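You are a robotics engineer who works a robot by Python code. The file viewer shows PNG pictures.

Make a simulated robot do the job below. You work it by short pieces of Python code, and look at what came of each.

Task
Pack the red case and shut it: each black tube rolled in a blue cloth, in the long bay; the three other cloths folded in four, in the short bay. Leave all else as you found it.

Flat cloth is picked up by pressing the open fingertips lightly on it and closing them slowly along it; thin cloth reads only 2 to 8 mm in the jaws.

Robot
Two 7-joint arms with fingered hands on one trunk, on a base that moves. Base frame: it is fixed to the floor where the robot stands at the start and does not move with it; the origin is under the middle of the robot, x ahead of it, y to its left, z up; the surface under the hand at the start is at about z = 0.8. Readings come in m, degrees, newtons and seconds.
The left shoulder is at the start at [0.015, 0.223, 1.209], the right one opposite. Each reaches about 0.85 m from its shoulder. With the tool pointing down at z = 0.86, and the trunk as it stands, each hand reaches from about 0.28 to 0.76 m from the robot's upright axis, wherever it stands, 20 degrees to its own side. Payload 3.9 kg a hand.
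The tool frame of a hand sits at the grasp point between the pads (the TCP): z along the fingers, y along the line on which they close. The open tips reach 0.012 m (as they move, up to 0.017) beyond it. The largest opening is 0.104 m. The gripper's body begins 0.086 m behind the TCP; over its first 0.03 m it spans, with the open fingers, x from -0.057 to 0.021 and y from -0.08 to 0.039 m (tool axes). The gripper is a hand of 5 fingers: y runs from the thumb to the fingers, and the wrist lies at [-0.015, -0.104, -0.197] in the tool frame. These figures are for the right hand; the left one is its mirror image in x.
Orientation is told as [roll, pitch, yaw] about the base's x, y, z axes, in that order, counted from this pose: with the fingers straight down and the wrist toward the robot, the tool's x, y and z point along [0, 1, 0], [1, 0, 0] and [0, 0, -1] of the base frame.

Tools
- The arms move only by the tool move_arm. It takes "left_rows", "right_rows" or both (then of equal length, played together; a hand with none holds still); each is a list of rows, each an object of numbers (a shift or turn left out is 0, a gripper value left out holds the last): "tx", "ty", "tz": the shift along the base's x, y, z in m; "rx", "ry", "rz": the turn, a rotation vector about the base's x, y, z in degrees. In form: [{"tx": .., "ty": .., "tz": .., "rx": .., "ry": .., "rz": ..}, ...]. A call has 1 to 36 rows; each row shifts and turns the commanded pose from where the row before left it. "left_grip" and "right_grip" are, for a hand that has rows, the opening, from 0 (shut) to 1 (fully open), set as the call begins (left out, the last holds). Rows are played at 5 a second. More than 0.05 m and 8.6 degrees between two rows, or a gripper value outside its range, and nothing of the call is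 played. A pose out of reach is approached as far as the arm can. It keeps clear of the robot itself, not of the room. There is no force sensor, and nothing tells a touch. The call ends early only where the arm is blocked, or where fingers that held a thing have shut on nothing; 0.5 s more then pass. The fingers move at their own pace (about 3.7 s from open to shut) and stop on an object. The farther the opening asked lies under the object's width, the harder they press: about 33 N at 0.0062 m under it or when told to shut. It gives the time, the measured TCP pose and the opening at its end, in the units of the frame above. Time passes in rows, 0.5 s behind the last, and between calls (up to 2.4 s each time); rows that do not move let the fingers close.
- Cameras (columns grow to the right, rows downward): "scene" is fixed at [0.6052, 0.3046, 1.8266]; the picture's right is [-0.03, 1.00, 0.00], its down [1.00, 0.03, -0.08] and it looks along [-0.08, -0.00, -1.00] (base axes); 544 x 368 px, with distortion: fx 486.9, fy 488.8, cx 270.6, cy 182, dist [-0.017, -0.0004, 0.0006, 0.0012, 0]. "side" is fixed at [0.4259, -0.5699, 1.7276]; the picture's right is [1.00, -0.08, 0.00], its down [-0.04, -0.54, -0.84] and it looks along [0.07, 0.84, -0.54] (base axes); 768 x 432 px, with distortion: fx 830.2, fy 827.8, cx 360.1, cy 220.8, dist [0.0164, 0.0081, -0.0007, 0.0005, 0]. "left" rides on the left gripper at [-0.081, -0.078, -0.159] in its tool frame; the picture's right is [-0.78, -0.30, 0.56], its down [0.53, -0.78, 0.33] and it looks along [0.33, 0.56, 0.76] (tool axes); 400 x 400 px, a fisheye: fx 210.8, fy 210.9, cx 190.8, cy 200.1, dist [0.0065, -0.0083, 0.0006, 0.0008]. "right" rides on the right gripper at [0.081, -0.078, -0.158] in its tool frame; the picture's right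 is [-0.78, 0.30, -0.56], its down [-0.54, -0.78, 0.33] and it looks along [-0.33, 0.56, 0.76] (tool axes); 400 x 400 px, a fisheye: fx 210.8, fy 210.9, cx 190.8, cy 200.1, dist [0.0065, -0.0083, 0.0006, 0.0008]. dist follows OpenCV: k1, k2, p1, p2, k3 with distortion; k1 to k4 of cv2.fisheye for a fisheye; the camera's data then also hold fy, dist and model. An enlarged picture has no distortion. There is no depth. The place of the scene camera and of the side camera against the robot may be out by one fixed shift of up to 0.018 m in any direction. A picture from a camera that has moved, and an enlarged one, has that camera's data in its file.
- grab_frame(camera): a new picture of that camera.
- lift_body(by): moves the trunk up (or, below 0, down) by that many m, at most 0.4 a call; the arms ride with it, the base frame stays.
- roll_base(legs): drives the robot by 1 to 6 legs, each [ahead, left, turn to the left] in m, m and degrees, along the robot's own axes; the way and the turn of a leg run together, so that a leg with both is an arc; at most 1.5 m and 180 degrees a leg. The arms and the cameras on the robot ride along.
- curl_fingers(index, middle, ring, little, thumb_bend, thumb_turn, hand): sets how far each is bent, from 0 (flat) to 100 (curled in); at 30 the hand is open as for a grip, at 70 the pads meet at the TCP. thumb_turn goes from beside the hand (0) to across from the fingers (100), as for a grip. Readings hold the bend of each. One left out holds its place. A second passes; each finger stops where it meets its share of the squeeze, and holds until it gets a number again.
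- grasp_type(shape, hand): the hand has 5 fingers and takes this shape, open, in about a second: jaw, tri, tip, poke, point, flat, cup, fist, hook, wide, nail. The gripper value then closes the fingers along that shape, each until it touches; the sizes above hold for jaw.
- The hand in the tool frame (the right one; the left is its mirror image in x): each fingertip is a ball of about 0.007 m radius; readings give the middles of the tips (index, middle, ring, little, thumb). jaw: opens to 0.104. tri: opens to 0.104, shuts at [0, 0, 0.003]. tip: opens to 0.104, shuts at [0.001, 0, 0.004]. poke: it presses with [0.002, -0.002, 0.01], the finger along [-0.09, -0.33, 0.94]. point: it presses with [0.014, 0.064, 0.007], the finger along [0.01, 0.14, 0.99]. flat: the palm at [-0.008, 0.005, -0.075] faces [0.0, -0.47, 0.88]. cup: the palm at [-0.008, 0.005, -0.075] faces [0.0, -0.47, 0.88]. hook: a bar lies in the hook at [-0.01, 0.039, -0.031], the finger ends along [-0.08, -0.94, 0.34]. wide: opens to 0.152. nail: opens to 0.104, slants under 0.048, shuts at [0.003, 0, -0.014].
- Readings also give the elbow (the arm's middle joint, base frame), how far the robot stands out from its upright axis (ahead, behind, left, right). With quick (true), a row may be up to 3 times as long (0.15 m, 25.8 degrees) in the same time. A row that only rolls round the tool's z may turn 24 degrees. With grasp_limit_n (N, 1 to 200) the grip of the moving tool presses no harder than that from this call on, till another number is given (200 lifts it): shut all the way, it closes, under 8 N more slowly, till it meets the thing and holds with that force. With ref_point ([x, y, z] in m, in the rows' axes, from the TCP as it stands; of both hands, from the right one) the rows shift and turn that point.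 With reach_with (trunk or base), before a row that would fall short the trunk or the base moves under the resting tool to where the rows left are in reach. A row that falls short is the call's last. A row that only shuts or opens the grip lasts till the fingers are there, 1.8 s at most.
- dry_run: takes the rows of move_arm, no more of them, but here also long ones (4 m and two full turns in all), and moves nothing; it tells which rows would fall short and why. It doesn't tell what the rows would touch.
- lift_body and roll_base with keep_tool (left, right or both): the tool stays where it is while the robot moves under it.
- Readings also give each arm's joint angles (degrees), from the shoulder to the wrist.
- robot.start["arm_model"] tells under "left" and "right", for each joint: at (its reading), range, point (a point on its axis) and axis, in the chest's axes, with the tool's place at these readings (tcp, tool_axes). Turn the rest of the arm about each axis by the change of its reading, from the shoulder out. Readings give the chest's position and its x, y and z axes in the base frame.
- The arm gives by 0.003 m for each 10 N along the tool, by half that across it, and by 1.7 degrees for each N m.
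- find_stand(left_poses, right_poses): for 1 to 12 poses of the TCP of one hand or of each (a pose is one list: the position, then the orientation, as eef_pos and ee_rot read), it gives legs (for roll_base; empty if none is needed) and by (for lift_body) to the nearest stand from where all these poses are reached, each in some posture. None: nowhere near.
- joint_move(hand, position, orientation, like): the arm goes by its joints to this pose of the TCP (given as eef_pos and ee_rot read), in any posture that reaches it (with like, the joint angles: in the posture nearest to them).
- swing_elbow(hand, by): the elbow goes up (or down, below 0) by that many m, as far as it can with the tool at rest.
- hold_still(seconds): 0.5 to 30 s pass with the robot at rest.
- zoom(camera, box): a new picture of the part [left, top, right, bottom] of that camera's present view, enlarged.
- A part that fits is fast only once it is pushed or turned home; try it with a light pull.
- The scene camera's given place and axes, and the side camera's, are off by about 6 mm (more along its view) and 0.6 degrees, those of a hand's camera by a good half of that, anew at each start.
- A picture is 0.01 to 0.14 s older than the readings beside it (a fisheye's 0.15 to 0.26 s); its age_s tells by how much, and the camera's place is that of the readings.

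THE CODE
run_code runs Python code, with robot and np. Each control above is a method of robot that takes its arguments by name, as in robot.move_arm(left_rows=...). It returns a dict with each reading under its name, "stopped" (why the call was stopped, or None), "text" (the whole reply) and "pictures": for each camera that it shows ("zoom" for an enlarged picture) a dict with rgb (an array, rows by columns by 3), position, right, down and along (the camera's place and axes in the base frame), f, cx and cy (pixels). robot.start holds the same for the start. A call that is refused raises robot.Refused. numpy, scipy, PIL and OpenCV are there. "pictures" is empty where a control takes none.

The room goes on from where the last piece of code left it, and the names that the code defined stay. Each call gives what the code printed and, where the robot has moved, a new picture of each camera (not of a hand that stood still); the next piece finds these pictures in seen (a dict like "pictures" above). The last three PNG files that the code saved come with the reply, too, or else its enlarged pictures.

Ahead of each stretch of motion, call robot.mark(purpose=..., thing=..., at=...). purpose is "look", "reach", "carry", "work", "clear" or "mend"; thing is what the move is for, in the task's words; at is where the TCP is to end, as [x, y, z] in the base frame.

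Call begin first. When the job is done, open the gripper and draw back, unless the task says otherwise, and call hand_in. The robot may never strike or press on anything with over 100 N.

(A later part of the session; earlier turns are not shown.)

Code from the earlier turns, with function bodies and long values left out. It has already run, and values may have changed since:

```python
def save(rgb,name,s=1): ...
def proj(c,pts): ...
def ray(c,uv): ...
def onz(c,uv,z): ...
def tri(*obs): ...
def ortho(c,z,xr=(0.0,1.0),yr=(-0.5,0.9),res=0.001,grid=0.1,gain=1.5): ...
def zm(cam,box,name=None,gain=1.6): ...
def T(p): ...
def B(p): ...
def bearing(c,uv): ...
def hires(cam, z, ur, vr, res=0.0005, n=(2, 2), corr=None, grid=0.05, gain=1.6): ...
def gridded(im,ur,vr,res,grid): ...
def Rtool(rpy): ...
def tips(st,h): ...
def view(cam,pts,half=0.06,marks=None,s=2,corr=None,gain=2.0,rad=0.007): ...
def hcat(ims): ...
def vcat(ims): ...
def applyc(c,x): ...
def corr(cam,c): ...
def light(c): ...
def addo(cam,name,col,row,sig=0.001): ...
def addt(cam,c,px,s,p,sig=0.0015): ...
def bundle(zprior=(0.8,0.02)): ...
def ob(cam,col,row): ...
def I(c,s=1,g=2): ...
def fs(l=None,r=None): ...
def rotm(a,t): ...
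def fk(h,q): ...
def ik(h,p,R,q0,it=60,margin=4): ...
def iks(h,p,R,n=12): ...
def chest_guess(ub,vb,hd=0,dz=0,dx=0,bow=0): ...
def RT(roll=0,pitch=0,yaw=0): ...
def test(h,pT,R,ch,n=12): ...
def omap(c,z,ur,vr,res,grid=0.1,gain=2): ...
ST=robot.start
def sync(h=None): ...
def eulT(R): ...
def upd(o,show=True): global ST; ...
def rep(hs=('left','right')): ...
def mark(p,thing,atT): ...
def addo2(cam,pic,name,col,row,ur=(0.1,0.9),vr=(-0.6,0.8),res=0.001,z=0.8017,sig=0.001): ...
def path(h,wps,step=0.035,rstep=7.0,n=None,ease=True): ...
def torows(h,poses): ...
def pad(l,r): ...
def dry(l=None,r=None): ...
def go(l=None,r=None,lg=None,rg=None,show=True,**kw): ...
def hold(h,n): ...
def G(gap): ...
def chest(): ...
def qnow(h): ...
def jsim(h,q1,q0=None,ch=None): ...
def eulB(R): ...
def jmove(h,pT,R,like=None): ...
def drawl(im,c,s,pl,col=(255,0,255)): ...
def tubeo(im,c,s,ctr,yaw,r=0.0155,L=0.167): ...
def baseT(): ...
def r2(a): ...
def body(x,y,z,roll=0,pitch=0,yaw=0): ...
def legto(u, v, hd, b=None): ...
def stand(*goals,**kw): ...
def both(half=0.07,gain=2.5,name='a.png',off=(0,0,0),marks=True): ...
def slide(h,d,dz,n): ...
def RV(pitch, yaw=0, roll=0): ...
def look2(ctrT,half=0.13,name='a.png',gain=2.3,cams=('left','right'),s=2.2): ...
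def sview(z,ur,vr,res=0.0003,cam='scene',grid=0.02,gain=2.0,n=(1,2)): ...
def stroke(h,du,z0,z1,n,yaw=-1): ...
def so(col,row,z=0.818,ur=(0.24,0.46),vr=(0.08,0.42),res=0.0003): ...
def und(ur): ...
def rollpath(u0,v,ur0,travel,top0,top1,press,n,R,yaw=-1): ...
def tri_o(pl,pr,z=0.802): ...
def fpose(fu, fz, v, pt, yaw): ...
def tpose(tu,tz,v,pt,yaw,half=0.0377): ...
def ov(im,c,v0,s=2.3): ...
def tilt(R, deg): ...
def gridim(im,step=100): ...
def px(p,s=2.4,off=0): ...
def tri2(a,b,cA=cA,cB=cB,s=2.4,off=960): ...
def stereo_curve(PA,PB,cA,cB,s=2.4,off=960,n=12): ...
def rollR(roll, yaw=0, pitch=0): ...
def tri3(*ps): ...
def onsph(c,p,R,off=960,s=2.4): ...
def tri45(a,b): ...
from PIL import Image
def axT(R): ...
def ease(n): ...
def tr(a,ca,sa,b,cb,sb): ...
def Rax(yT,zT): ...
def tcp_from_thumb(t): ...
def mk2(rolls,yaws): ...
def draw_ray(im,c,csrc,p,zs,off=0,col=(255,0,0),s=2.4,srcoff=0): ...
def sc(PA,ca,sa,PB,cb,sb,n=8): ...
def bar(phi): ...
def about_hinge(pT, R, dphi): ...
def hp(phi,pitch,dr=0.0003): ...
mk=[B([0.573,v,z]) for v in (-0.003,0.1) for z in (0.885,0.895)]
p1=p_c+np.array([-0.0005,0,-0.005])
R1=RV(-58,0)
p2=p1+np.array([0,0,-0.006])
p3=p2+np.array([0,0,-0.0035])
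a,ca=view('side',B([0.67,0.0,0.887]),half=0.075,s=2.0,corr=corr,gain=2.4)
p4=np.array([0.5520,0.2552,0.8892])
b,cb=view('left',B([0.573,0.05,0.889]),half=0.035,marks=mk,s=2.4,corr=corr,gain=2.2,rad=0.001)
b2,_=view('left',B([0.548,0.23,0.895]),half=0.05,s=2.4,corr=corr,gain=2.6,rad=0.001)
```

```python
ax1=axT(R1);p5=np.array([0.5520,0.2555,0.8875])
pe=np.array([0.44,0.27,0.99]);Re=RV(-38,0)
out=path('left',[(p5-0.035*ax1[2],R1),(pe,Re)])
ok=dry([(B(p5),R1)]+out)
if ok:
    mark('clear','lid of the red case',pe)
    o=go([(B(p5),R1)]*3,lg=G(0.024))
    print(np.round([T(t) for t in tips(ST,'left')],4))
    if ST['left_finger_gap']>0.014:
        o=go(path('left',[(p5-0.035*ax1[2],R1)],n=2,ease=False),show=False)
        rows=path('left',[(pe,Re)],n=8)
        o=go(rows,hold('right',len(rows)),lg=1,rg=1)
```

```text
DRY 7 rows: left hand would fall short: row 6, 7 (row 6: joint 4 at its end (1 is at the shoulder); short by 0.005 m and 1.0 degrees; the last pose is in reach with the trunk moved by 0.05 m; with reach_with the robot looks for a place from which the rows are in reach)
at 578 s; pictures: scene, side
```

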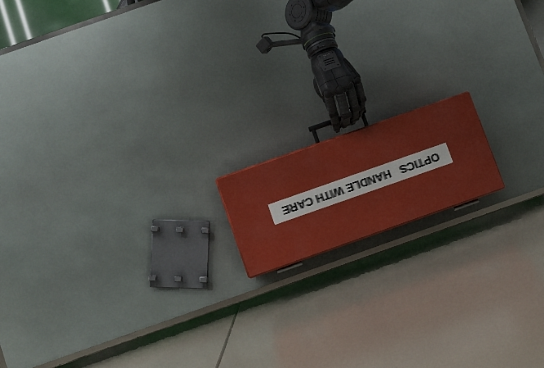

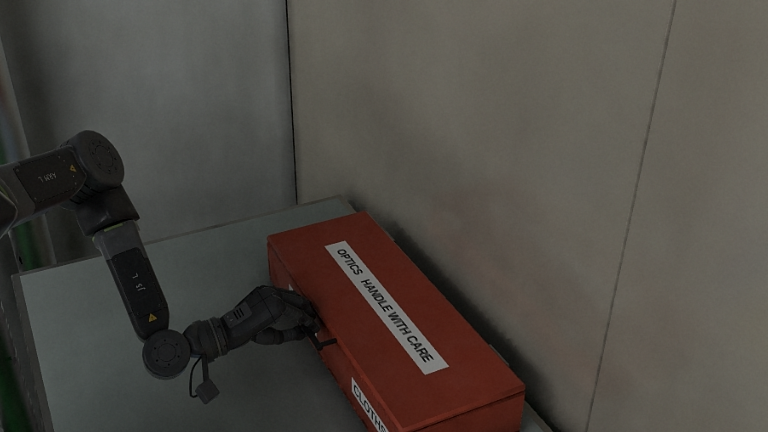

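```python
ok=False
for pe,Re in ((np.array([0.45,0.27,0.97]),RV(-22,0)),(np.array([0.46,0.27,0.96]),RV(-35,0)),(np.array([0.47,0.27,0.95]),RV(-45,0))):
    out=path('left',[(p5-0.035*ax1[2],R1),(pe,Re)])
    if dry([(B(p5),R1)]+out): ok=True;break
if ok:
    mark('clear','lid of the red case',pe)
    o=go([(B(p5),R1)]*3,lg=G(0.024))
    print(np.round([T(t) for t in tips(ST,'left')],4))
    if ST['left_finger_gap']>0.014:
        o=go(path('left',[(p5-0.035*ax1[2],R1)],n=2,ease=False),show=False)
        rows=path('left',[(pe,Re)],n=9)
        o=go(rows,hold('right',len(rows)),lg=1,rg=1)
```

```text
DRY 9 rows: left hand would fall short: row 8, 9 (row 8: joint 4 at its end (1 is at the shoulder); short by 0.01 m and 4.0 degrees; the last pose is in reach with the trunk moved by 0.05 m; with reach_with the robot looks for a place from which the rows are in reach)
DRY 6 rows: every row is in reach
   left errT [-0.0005 -0.     -0.0002] ang 0.3
t 580.1 stopped None | baseT [-0.0064  0.0298] -21.2 chest z 1.2123
  left T [0.5515 0.2555 0.8873] [  0.1 -58.   -0.4] gap 0.0241 q [48.8, 69.9, -106.2, 110.3, -52.8, -86.9, 133.7] elbowT [0.28 0.48 1.12]
[[0.5653 0.2495 0.9009]
 [0.5649 0.2658 0.9017]
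 [0.562  0.2833 0.9038]
 [0.5524 0.2981 0.9111]
 [0.5441 0.255  0.8685]]
   left errT [-0.0012 -0.0003  0.0001] ang 0.2
   right errT [-0.0004 -0.0017 -0.0001] ang 0.1
t 584.1 stopped None | baseT [-0.0064  0.0298] -21.2 chest z 1.2133
  left T [0.4588 0.2697 0.9601] [  0.1 -35.1  -0.2] gap 0.104 q [56.3, 94.6, -101.8, 143.7, -27.2, -72.8, 114.2] elbowT [0.2  0.54 1.21]
  right T [ 0.376  -0.41    0.9698] [  0.2   0.1 -14.4] gap 0.1027 q [108.9, 57.9, -121.8, 107.1, 62.9, -46.0, 56.4] elbowT [ 0.   -0.5   1.26]
at 584 s; pictures: scene, right, left, side
```

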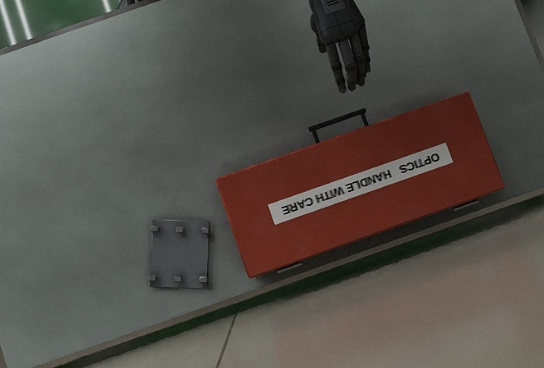

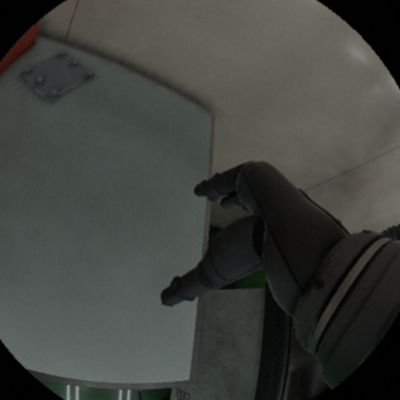

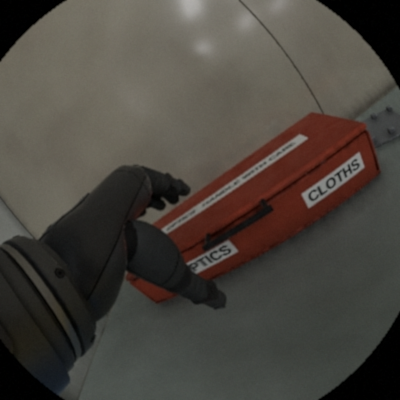

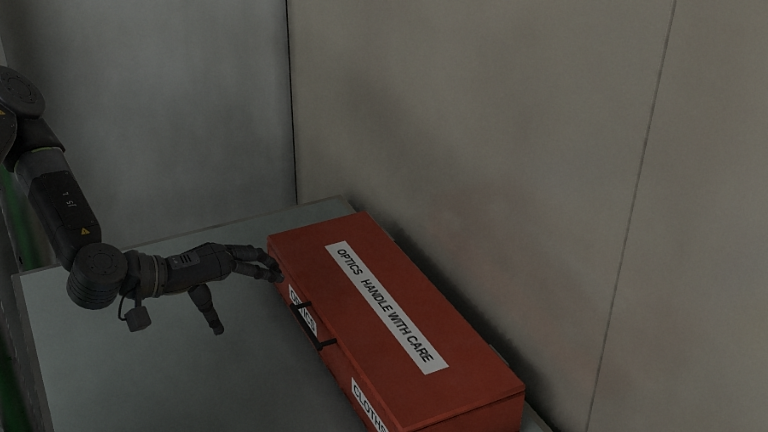

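```python
a,ca=view('side',B([0.67,0.0,0.887]),half=0.075,s=1.2,corr=corr,gain=2.4)
b,cb=view('left',B([0.573,0.15,0.885]),half=0.13,s=2.2,corr=corr,gain=2.2)
hcat([a,b]).save('final_seam.png')
s0=robot.start['pictures']['scene']['rgb'];s1=robot.grab_frame(camera='scene')['pictures']['scene']['rgb']
f=lambda x:Image.fromarray(np.clip(x.astype(float)*1.6,0,255).astype('uint8')).resize((952,644),Image.LANCZOS)
hcat([f(s0),f(s1)]).save('final_cmp.png')
print(np.round([T(t) for t in tips(ST,'left')],3))
```

```text
[[0.509 0.264 0.991]
 [0.509 0.28  0.991]
 [0.508 0.297 0.995]
 [0.494 0.311 1.006]
 [0.411 0.27  0.924]]
at 584 s; pictures: final_seam.png, final_cmp.png
```

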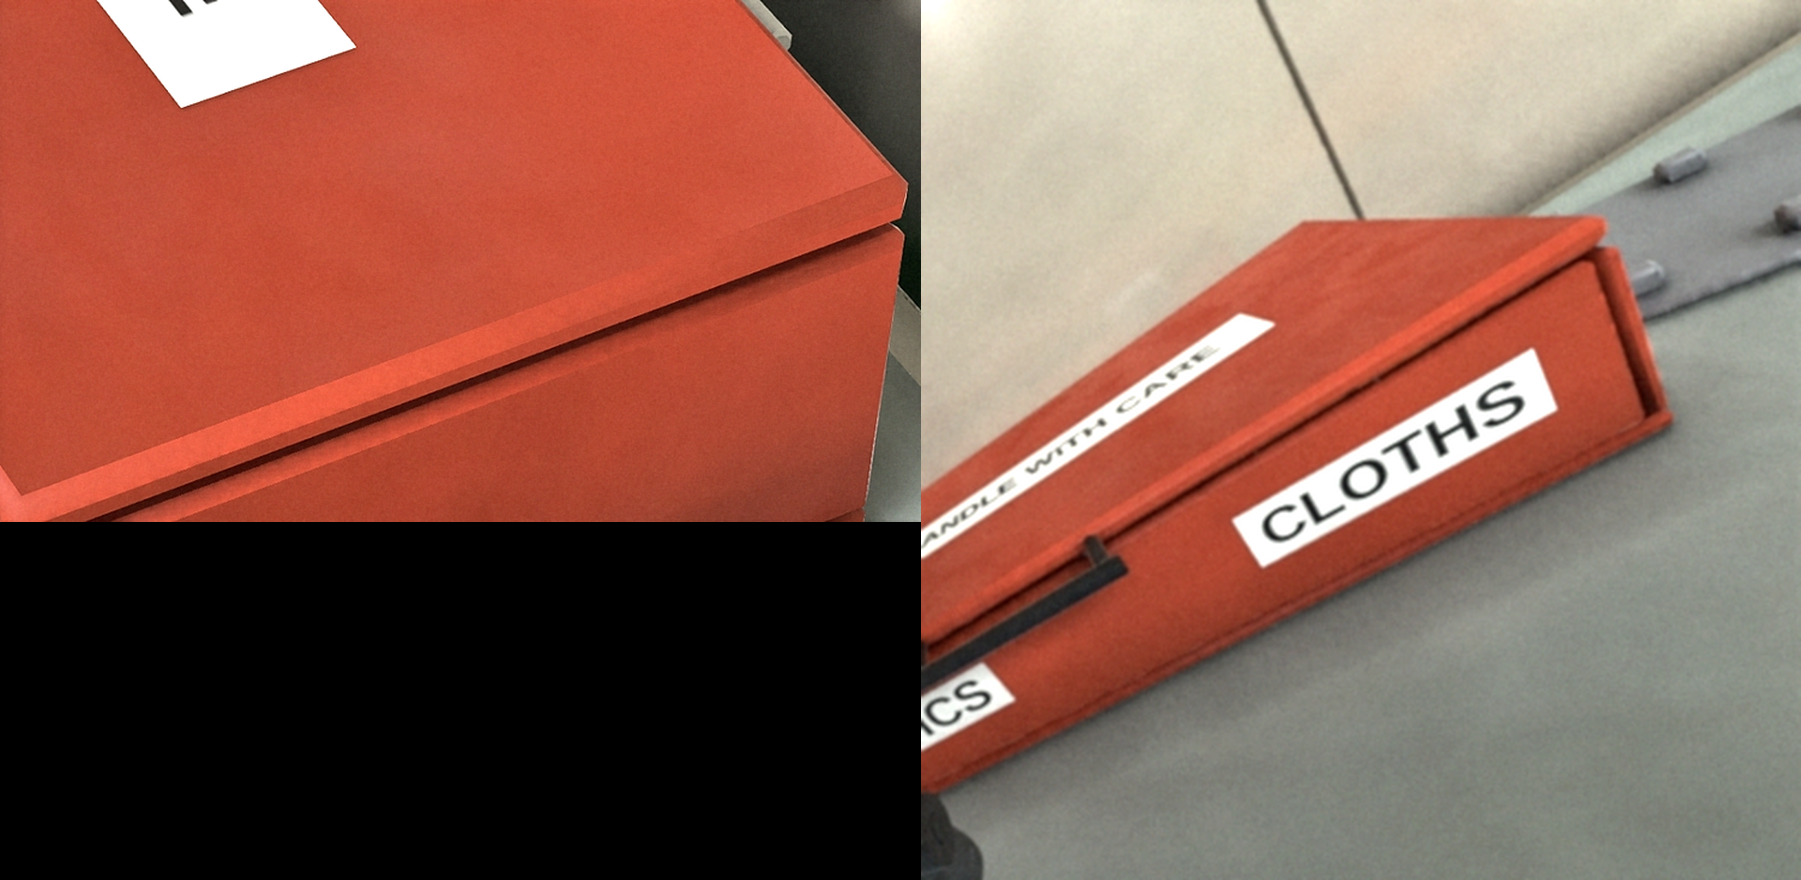

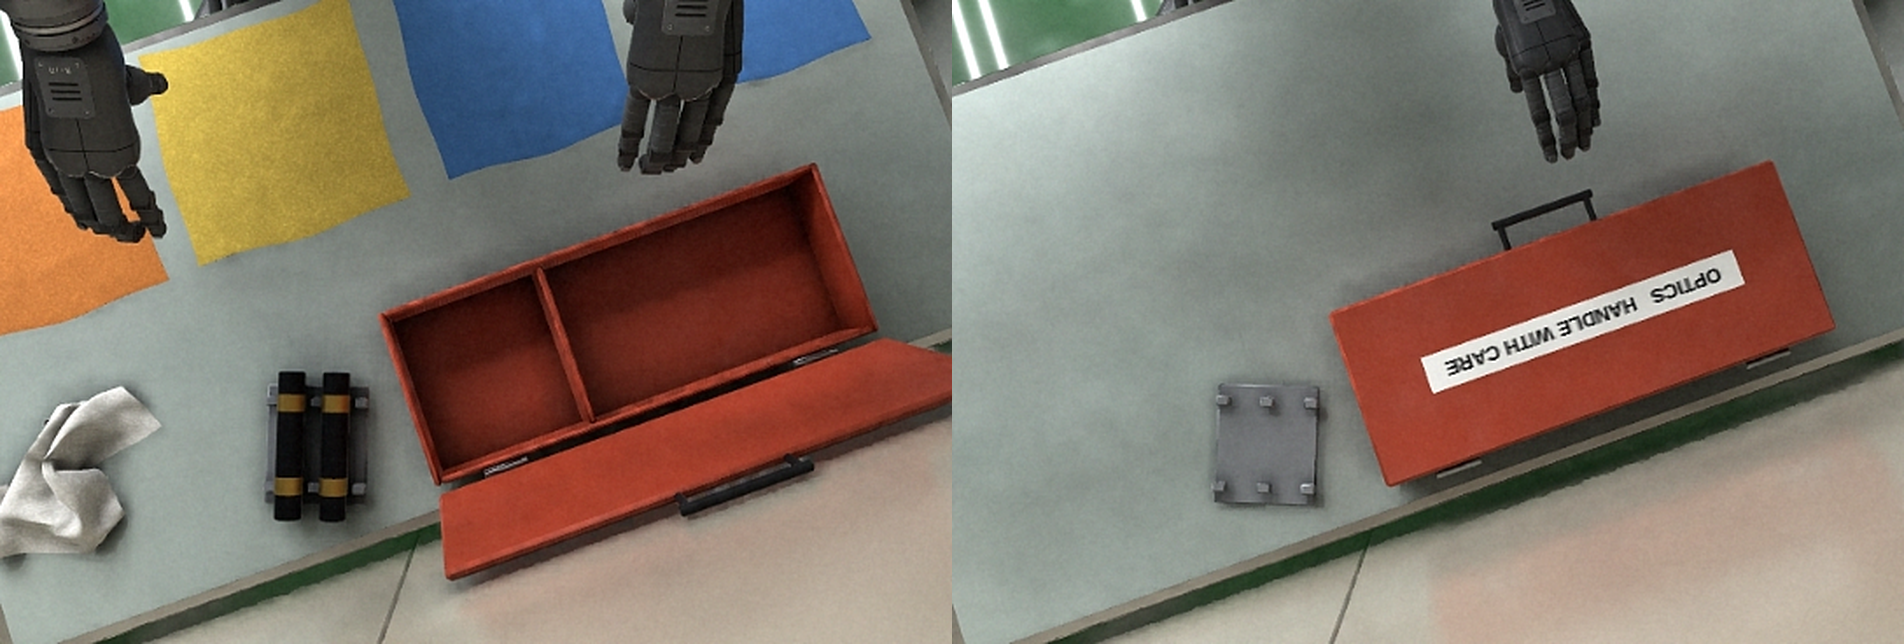

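Request:
hand_in()

```text
Handed in.
```

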